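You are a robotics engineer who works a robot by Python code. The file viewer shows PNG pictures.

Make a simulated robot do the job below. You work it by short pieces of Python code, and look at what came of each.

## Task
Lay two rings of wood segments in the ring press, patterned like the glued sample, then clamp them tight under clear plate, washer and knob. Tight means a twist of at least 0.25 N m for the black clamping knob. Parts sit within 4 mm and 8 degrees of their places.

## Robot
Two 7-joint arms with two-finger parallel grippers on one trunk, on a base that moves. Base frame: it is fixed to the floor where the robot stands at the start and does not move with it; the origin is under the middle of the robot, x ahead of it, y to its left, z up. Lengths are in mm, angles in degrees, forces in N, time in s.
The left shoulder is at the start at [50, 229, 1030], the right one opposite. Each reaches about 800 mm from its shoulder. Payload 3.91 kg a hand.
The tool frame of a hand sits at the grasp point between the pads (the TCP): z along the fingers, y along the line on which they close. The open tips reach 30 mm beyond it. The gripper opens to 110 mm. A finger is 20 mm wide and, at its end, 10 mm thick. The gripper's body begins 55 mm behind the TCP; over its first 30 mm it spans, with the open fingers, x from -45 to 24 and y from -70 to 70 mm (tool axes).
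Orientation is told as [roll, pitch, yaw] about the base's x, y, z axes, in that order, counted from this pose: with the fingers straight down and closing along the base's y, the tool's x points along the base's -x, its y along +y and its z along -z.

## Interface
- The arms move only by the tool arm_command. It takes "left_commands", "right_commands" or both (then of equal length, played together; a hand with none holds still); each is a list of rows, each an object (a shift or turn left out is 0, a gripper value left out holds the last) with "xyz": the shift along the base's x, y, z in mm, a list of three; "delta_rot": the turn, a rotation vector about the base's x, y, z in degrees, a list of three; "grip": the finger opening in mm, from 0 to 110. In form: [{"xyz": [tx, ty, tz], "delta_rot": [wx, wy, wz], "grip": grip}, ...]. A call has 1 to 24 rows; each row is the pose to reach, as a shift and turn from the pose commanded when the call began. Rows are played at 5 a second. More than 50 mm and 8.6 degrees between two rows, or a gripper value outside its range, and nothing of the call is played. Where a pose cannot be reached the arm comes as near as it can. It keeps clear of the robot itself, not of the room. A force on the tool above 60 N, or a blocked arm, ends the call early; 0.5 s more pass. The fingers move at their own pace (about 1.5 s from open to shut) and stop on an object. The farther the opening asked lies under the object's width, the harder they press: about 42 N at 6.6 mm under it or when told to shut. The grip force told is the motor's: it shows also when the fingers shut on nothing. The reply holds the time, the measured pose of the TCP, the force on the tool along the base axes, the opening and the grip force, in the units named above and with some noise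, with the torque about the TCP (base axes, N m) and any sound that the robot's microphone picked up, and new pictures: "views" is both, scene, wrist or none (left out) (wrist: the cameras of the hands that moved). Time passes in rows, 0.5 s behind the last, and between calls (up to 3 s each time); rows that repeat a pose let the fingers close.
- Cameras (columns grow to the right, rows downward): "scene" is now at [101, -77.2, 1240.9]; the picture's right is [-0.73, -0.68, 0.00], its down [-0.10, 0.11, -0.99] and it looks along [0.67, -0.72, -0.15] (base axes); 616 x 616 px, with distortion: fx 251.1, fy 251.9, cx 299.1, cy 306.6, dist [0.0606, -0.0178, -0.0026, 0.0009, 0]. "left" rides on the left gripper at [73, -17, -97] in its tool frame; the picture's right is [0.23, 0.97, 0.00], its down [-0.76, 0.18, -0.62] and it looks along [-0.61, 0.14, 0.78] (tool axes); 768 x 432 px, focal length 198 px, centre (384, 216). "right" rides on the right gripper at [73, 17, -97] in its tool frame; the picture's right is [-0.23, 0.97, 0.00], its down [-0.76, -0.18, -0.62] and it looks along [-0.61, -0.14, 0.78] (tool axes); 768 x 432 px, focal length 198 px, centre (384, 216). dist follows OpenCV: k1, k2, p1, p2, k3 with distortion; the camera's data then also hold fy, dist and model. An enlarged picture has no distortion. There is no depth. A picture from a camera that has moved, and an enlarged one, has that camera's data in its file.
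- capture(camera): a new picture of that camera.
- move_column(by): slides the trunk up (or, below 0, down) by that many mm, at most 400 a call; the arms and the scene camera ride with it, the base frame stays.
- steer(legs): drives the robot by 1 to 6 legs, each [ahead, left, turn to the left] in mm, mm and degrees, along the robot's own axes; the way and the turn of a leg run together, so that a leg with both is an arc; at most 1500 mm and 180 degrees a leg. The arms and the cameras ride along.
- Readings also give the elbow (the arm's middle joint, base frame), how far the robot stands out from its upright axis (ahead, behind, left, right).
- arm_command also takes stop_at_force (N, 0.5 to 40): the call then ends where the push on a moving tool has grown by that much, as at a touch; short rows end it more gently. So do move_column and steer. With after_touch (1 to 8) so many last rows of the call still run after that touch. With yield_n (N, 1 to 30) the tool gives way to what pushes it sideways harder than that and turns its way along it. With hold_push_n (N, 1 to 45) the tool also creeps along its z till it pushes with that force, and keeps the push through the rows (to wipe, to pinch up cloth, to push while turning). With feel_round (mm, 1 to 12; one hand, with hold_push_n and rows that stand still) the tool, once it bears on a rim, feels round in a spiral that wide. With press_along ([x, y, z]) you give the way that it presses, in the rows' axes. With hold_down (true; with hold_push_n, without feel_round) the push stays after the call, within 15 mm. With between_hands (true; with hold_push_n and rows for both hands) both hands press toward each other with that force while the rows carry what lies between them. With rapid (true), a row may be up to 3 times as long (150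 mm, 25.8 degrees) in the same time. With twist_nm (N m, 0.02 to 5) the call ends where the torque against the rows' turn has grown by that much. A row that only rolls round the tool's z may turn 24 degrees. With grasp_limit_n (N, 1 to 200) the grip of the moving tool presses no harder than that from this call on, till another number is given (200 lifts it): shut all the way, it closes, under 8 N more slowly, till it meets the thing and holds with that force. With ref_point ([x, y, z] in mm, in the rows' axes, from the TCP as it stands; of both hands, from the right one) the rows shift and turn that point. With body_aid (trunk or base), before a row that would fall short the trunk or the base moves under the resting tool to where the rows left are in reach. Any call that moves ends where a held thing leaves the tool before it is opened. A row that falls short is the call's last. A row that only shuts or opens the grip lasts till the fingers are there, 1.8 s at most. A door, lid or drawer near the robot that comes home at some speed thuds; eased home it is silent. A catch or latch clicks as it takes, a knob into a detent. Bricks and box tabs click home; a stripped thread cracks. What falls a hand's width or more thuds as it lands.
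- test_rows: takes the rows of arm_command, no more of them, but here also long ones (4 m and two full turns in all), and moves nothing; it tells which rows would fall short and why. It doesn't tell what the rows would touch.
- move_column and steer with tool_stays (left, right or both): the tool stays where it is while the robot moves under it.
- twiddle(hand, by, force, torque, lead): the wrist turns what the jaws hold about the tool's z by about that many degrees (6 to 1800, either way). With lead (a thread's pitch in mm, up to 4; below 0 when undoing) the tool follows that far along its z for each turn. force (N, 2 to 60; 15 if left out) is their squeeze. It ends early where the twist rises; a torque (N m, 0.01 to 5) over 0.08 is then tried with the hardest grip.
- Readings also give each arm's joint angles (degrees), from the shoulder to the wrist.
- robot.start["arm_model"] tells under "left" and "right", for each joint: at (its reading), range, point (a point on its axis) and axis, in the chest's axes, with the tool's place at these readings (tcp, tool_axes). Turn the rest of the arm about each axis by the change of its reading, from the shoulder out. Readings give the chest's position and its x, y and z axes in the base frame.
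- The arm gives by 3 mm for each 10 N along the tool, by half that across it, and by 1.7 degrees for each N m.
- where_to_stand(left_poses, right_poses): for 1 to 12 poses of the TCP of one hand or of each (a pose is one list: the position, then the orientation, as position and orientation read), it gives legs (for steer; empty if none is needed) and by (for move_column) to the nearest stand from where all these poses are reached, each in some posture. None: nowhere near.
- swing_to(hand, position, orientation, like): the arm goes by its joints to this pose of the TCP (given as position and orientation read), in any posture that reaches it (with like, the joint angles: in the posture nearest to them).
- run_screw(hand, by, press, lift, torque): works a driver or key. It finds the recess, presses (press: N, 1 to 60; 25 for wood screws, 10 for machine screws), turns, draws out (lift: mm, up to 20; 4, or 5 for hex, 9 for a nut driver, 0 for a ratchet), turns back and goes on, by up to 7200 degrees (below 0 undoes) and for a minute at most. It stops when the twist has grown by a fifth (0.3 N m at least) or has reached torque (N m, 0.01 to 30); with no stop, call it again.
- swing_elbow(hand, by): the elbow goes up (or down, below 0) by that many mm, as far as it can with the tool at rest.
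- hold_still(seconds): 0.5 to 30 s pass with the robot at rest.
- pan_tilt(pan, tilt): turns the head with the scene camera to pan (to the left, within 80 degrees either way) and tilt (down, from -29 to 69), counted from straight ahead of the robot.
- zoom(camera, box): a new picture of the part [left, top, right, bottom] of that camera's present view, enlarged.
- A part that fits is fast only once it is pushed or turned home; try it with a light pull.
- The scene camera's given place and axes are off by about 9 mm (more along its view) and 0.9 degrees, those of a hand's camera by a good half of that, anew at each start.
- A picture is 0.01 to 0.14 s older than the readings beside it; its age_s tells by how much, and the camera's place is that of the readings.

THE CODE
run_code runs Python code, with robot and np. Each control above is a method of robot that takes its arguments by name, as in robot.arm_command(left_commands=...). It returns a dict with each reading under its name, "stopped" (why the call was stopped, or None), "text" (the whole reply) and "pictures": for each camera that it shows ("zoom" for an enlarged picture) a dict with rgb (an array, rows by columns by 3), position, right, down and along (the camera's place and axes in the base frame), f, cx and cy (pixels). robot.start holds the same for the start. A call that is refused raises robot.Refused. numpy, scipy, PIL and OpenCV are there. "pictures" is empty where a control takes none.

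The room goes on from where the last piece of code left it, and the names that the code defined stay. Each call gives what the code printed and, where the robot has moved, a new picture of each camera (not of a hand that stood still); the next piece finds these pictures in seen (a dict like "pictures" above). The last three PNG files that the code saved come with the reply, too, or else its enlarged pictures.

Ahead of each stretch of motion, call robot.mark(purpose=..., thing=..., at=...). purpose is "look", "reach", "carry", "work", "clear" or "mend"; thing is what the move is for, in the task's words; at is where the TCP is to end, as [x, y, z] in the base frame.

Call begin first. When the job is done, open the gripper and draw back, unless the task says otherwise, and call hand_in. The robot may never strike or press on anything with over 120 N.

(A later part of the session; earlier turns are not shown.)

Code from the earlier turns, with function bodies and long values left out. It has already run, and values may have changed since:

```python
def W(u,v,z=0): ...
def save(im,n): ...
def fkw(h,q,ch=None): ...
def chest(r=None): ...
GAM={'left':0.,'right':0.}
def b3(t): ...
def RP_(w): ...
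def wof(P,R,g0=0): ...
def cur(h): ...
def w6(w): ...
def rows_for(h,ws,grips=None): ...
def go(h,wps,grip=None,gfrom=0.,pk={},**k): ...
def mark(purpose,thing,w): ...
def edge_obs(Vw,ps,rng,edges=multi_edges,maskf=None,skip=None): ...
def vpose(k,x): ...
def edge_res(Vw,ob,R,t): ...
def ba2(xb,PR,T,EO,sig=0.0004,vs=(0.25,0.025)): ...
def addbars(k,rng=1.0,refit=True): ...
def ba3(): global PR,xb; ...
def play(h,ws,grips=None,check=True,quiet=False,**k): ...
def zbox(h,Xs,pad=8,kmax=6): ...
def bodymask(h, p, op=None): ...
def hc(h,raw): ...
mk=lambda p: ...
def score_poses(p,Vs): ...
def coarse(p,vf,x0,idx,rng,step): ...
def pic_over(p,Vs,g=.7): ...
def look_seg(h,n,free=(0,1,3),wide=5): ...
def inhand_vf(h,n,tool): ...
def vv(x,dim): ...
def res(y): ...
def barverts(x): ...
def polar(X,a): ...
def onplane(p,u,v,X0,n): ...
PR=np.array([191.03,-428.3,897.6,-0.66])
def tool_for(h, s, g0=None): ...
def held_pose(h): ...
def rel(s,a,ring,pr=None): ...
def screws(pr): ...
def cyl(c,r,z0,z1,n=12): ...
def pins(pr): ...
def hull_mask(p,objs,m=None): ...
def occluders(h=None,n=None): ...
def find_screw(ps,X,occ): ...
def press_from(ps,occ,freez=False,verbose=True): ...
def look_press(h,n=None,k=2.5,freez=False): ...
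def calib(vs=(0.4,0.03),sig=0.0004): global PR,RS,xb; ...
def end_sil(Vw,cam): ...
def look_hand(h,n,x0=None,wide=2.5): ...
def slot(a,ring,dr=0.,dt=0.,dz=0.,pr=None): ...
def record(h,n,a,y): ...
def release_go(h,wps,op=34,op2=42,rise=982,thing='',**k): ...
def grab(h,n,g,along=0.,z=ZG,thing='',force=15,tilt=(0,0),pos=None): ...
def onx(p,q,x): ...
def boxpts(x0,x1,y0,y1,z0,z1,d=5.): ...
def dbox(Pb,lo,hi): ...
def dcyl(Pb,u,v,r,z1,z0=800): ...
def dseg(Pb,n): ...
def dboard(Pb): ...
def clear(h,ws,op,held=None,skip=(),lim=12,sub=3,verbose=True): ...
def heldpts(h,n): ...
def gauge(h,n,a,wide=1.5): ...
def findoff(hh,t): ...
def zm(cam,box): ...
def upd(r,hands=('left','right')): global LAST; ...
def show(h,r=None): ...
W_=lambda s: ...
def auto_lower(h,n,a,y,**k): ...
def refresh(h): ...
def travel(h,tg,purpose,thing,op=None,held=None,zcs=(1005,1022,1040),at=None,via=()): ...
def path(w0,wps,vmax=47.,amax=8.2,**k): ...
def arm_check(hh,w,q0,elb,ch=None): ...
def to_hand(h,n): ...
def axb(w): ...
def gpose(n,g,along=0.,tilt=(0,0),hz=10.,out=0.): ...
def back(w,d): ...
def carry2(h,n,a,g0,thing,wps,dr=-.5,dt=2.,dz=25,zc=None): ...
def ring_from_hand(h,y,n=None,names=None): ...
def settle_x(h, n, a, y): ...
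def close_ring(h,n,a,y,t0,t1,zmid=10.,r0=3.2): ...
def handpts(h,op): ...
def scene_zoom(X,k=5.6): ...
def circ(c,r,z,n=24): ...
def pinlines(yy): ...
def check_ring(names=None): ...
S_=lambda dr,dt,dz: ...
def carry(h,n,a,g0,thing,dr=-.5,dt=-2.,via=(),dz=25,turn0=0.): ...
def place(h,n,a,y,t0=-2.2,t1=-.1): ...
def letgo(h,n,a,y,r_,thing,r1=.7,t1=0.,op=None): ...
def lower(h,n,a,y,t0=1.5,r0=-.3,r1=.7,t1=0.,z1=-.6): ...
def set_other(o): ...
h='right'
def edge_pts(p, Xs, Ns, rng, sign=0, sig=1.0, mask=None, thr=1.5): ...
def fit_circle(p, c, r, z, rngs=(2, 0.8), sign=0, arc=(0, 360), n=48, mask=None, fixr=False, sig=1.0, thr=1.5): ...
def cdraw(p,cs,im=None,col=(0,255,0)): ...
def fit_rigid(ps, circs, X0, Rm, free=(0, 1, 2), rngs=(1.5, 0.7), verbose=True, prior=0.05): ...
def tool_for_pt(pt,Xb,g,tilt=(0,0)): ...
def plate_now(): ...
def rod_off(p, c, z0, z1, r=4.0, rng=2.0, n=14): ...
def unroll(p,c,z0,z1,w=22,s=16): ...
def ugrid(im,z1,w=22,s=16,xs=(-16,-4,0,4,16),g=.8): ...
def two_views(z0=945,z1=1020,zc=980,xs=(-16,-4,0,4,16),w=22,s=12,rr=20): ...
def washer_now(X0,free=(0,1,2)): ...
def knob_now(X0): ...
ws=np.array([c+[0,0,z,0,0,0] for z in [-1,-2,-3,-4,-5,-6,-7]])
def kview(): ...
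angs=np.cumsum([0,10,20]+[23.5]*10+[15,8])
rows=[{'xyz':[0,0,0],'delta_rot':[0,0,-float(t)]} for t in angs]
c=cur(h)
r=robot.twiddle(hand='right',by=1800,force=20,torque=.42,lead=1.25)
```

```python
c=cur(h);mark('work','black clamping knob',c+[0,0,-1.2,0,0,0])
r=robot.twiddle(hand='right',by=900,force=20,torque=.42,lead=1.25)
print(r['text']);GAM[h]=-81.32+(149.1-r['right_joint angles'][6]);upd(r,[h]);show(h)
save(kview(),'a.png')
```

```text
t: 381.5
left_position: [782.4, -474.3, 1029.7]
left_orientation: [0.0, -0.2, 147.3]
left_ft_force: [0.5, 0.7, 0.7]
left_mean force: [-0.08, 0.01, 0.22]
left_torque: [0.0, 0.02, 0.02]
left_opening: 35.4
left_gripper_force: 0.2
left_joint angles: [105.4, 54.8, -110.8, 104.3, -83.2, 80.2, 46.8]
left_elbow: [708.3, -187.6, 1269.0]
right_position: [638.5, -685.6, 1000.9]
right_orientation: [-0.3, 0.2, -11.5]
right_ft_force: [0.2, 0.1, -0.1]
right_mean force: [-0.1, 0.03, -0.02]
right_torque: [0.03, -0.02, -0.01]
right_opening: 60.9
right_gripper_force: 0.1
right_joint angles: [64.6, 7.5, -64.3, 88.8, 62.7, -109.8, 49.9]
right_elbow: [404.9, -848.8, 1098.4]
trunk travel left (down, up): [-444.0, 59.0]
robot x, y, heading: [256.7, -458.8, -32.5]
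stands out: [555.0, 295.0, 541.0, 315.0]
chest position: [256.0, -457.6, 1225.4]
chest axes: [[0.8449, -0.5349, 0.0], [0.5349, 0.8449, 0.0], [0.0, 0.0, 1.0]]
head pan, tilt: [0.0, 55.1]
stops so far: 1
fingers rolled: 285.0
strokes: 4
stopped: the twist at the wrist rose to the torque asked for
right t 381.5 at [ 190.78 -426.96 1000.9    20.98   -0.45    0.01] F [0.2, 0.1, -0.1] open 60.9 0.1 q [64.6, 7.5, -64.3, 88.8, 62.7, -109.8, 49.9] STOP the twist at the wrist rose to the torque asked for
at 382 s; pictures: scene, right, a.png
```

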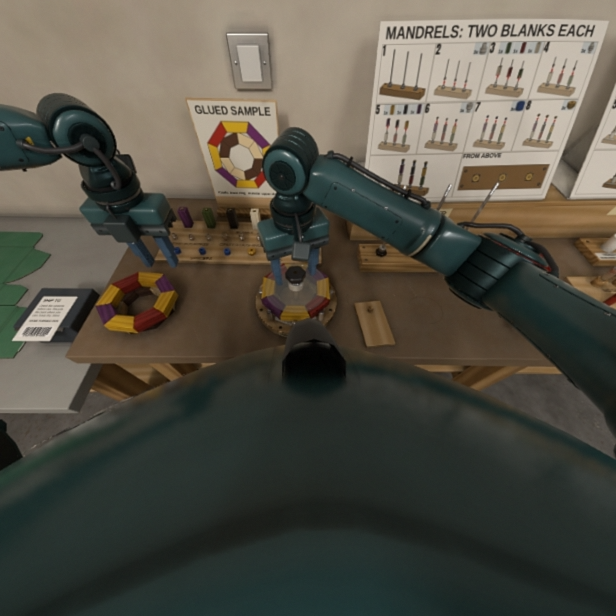

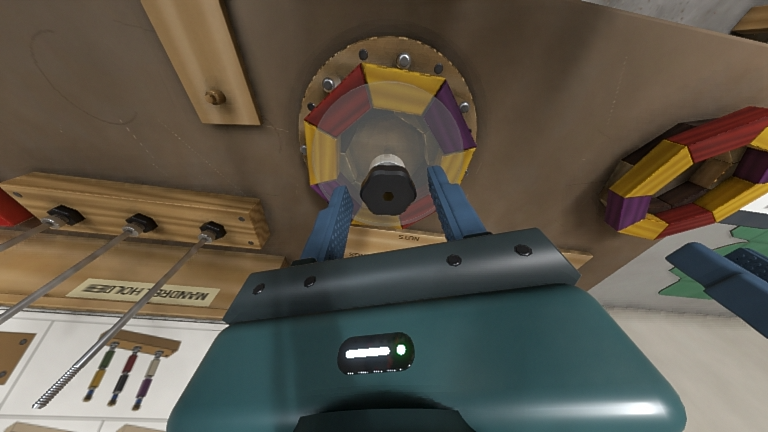

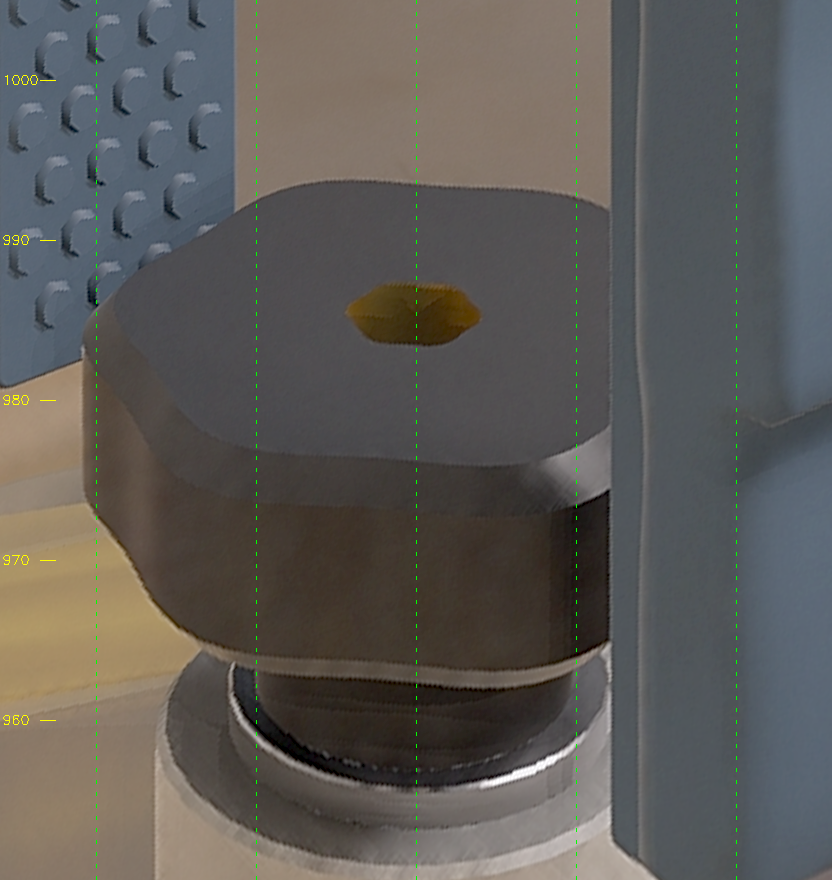

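```python
c=cur(h);tg=np.array([110,-660,1070,15,0,0.]);up=c.copy();up[2]=1055
ws=path(c,[up,tg],blend=20);print(len(ws));clear(h,ws[1:],61,lim=30,skip=['knob','washer'])
print(robot.test_rows(right_commands=rows_for(h,ws))['text'][:200])
mark('clear','black clamping knob',tg);r=play(h,ws)
im2,p2=check_ring();save(np.hstack([p2['rgb'],im2]),'a.png')
pl=hc('left',zbox('left',cyl(W(*PR[:3]),85,897,975),pad=4));pr=hc('right',zbox('right',cyl(W(*PR[:3]),85,897,975),pad=4));save(np.vstack([pl['rgb'],pr['rgb']]),'b.png')
save(kview(),'c.png')
```

```text
9
clearance {}
every row is in reach
right t 383.7 at [ 108.9  -660.42 1072.7    15.01    0.02    0.04] F [0.0, 0.2, 0.2] open 60.9 0.3 q [79.5, 58.3, -70.3, 125.7, 91.8, -102.0, 51.8] STOP None
P2 -45 [ 0.99 -0.4   0.    0.18] 0.07 38
Y3 -90 [ 0.31  0.25  0.   -0.26] 0.09 50
R2 -135 [ 0.5  -1.2   0.    0.22] 0.08 44
Y4 180 [ 0.98 -0.11  0.   -0.89] 0.06 42
P1 135 [ 0.94  0.64  0.   -0.27] 0.09 39
Y1 90 [ 0.41 -0.8   0.    0.41] 0.08 47
Y2 0 [ 2.32 -1.14  0.   -1.27] 0.15 34
R1 45 [-0.14 -0.18  0.   -2.18] 0.14 35
at 384 s; pictures: scene, right, a.png, b.png, c.png
```

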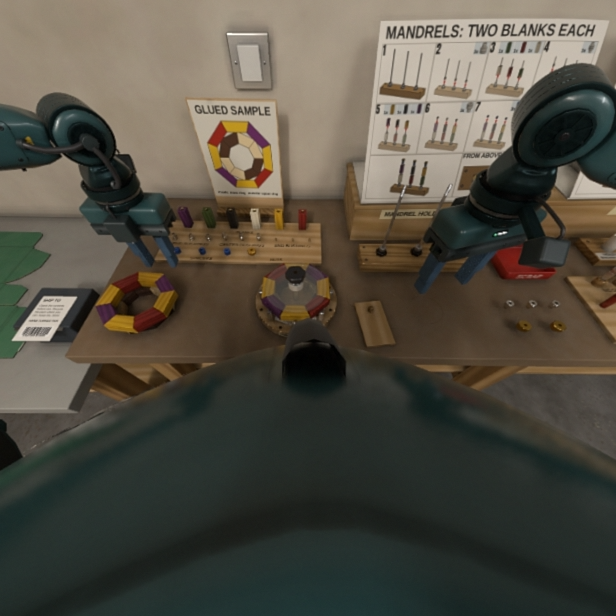

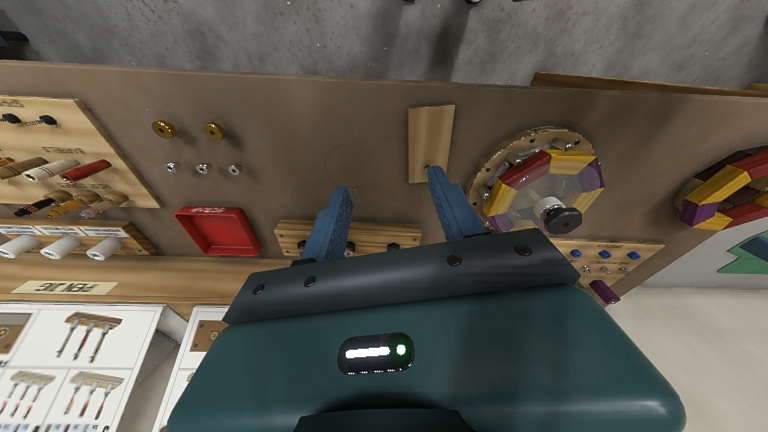

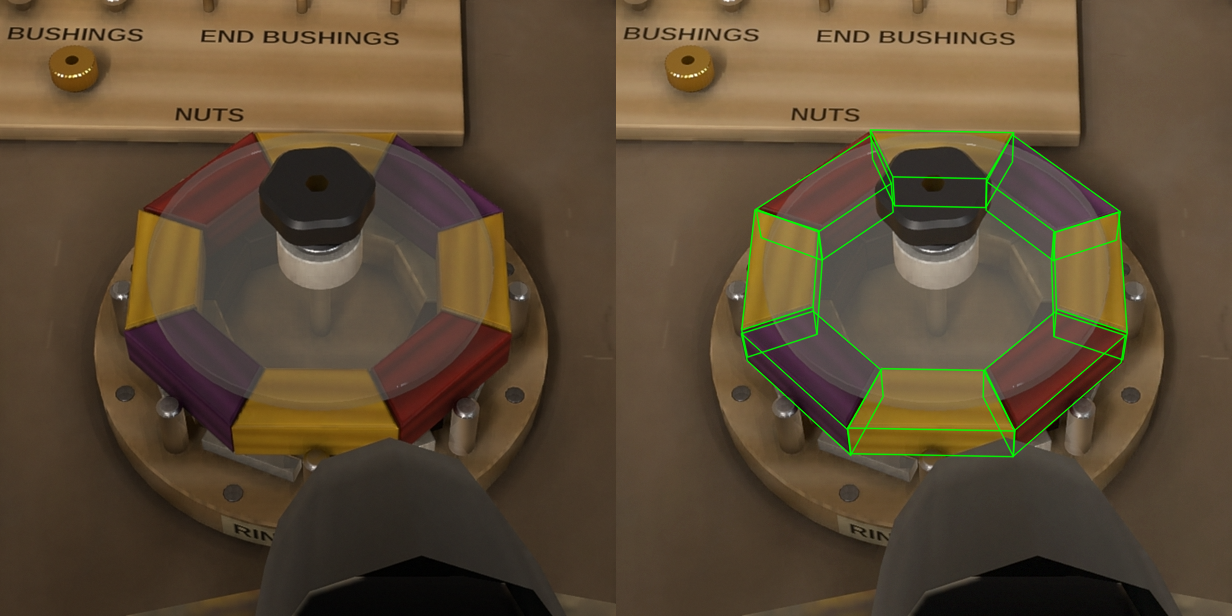

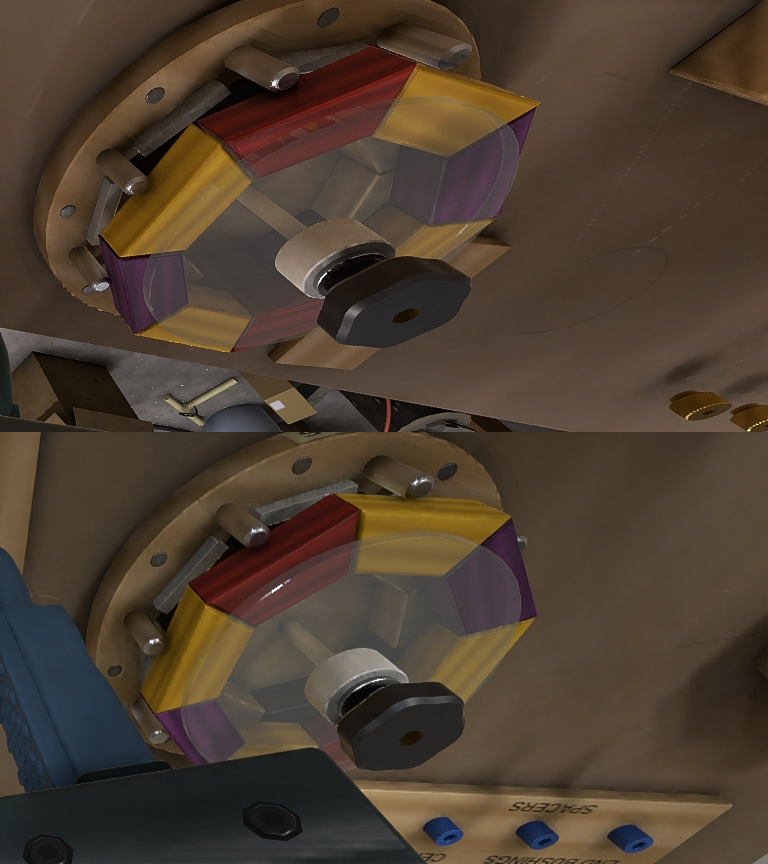

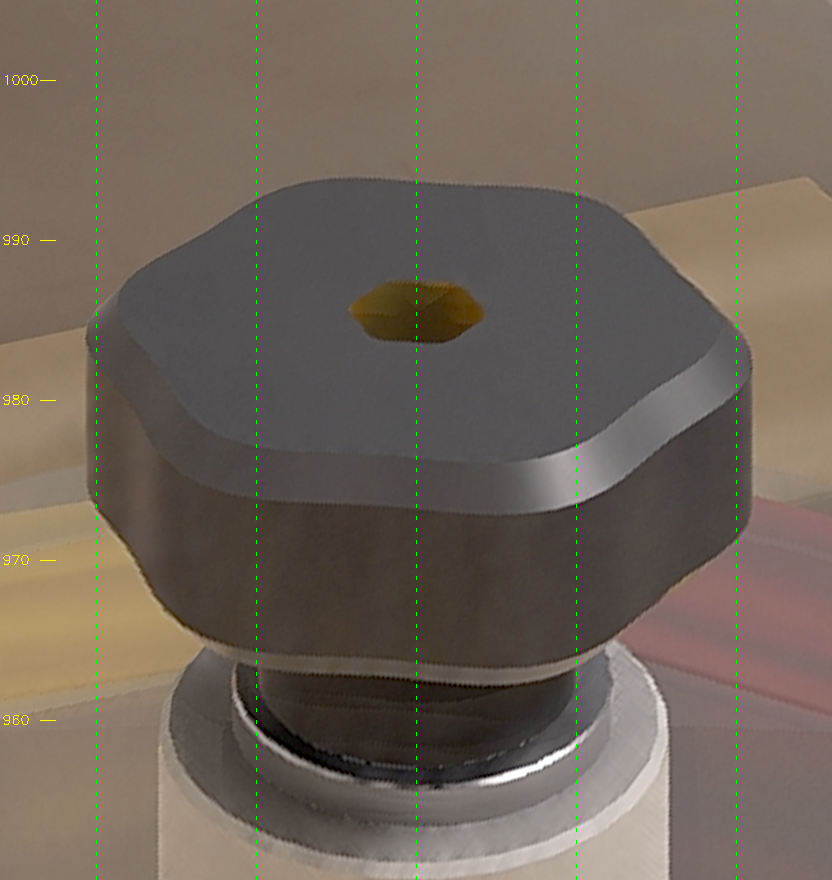

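Request:
hand_in()

```text
Handed in.
```

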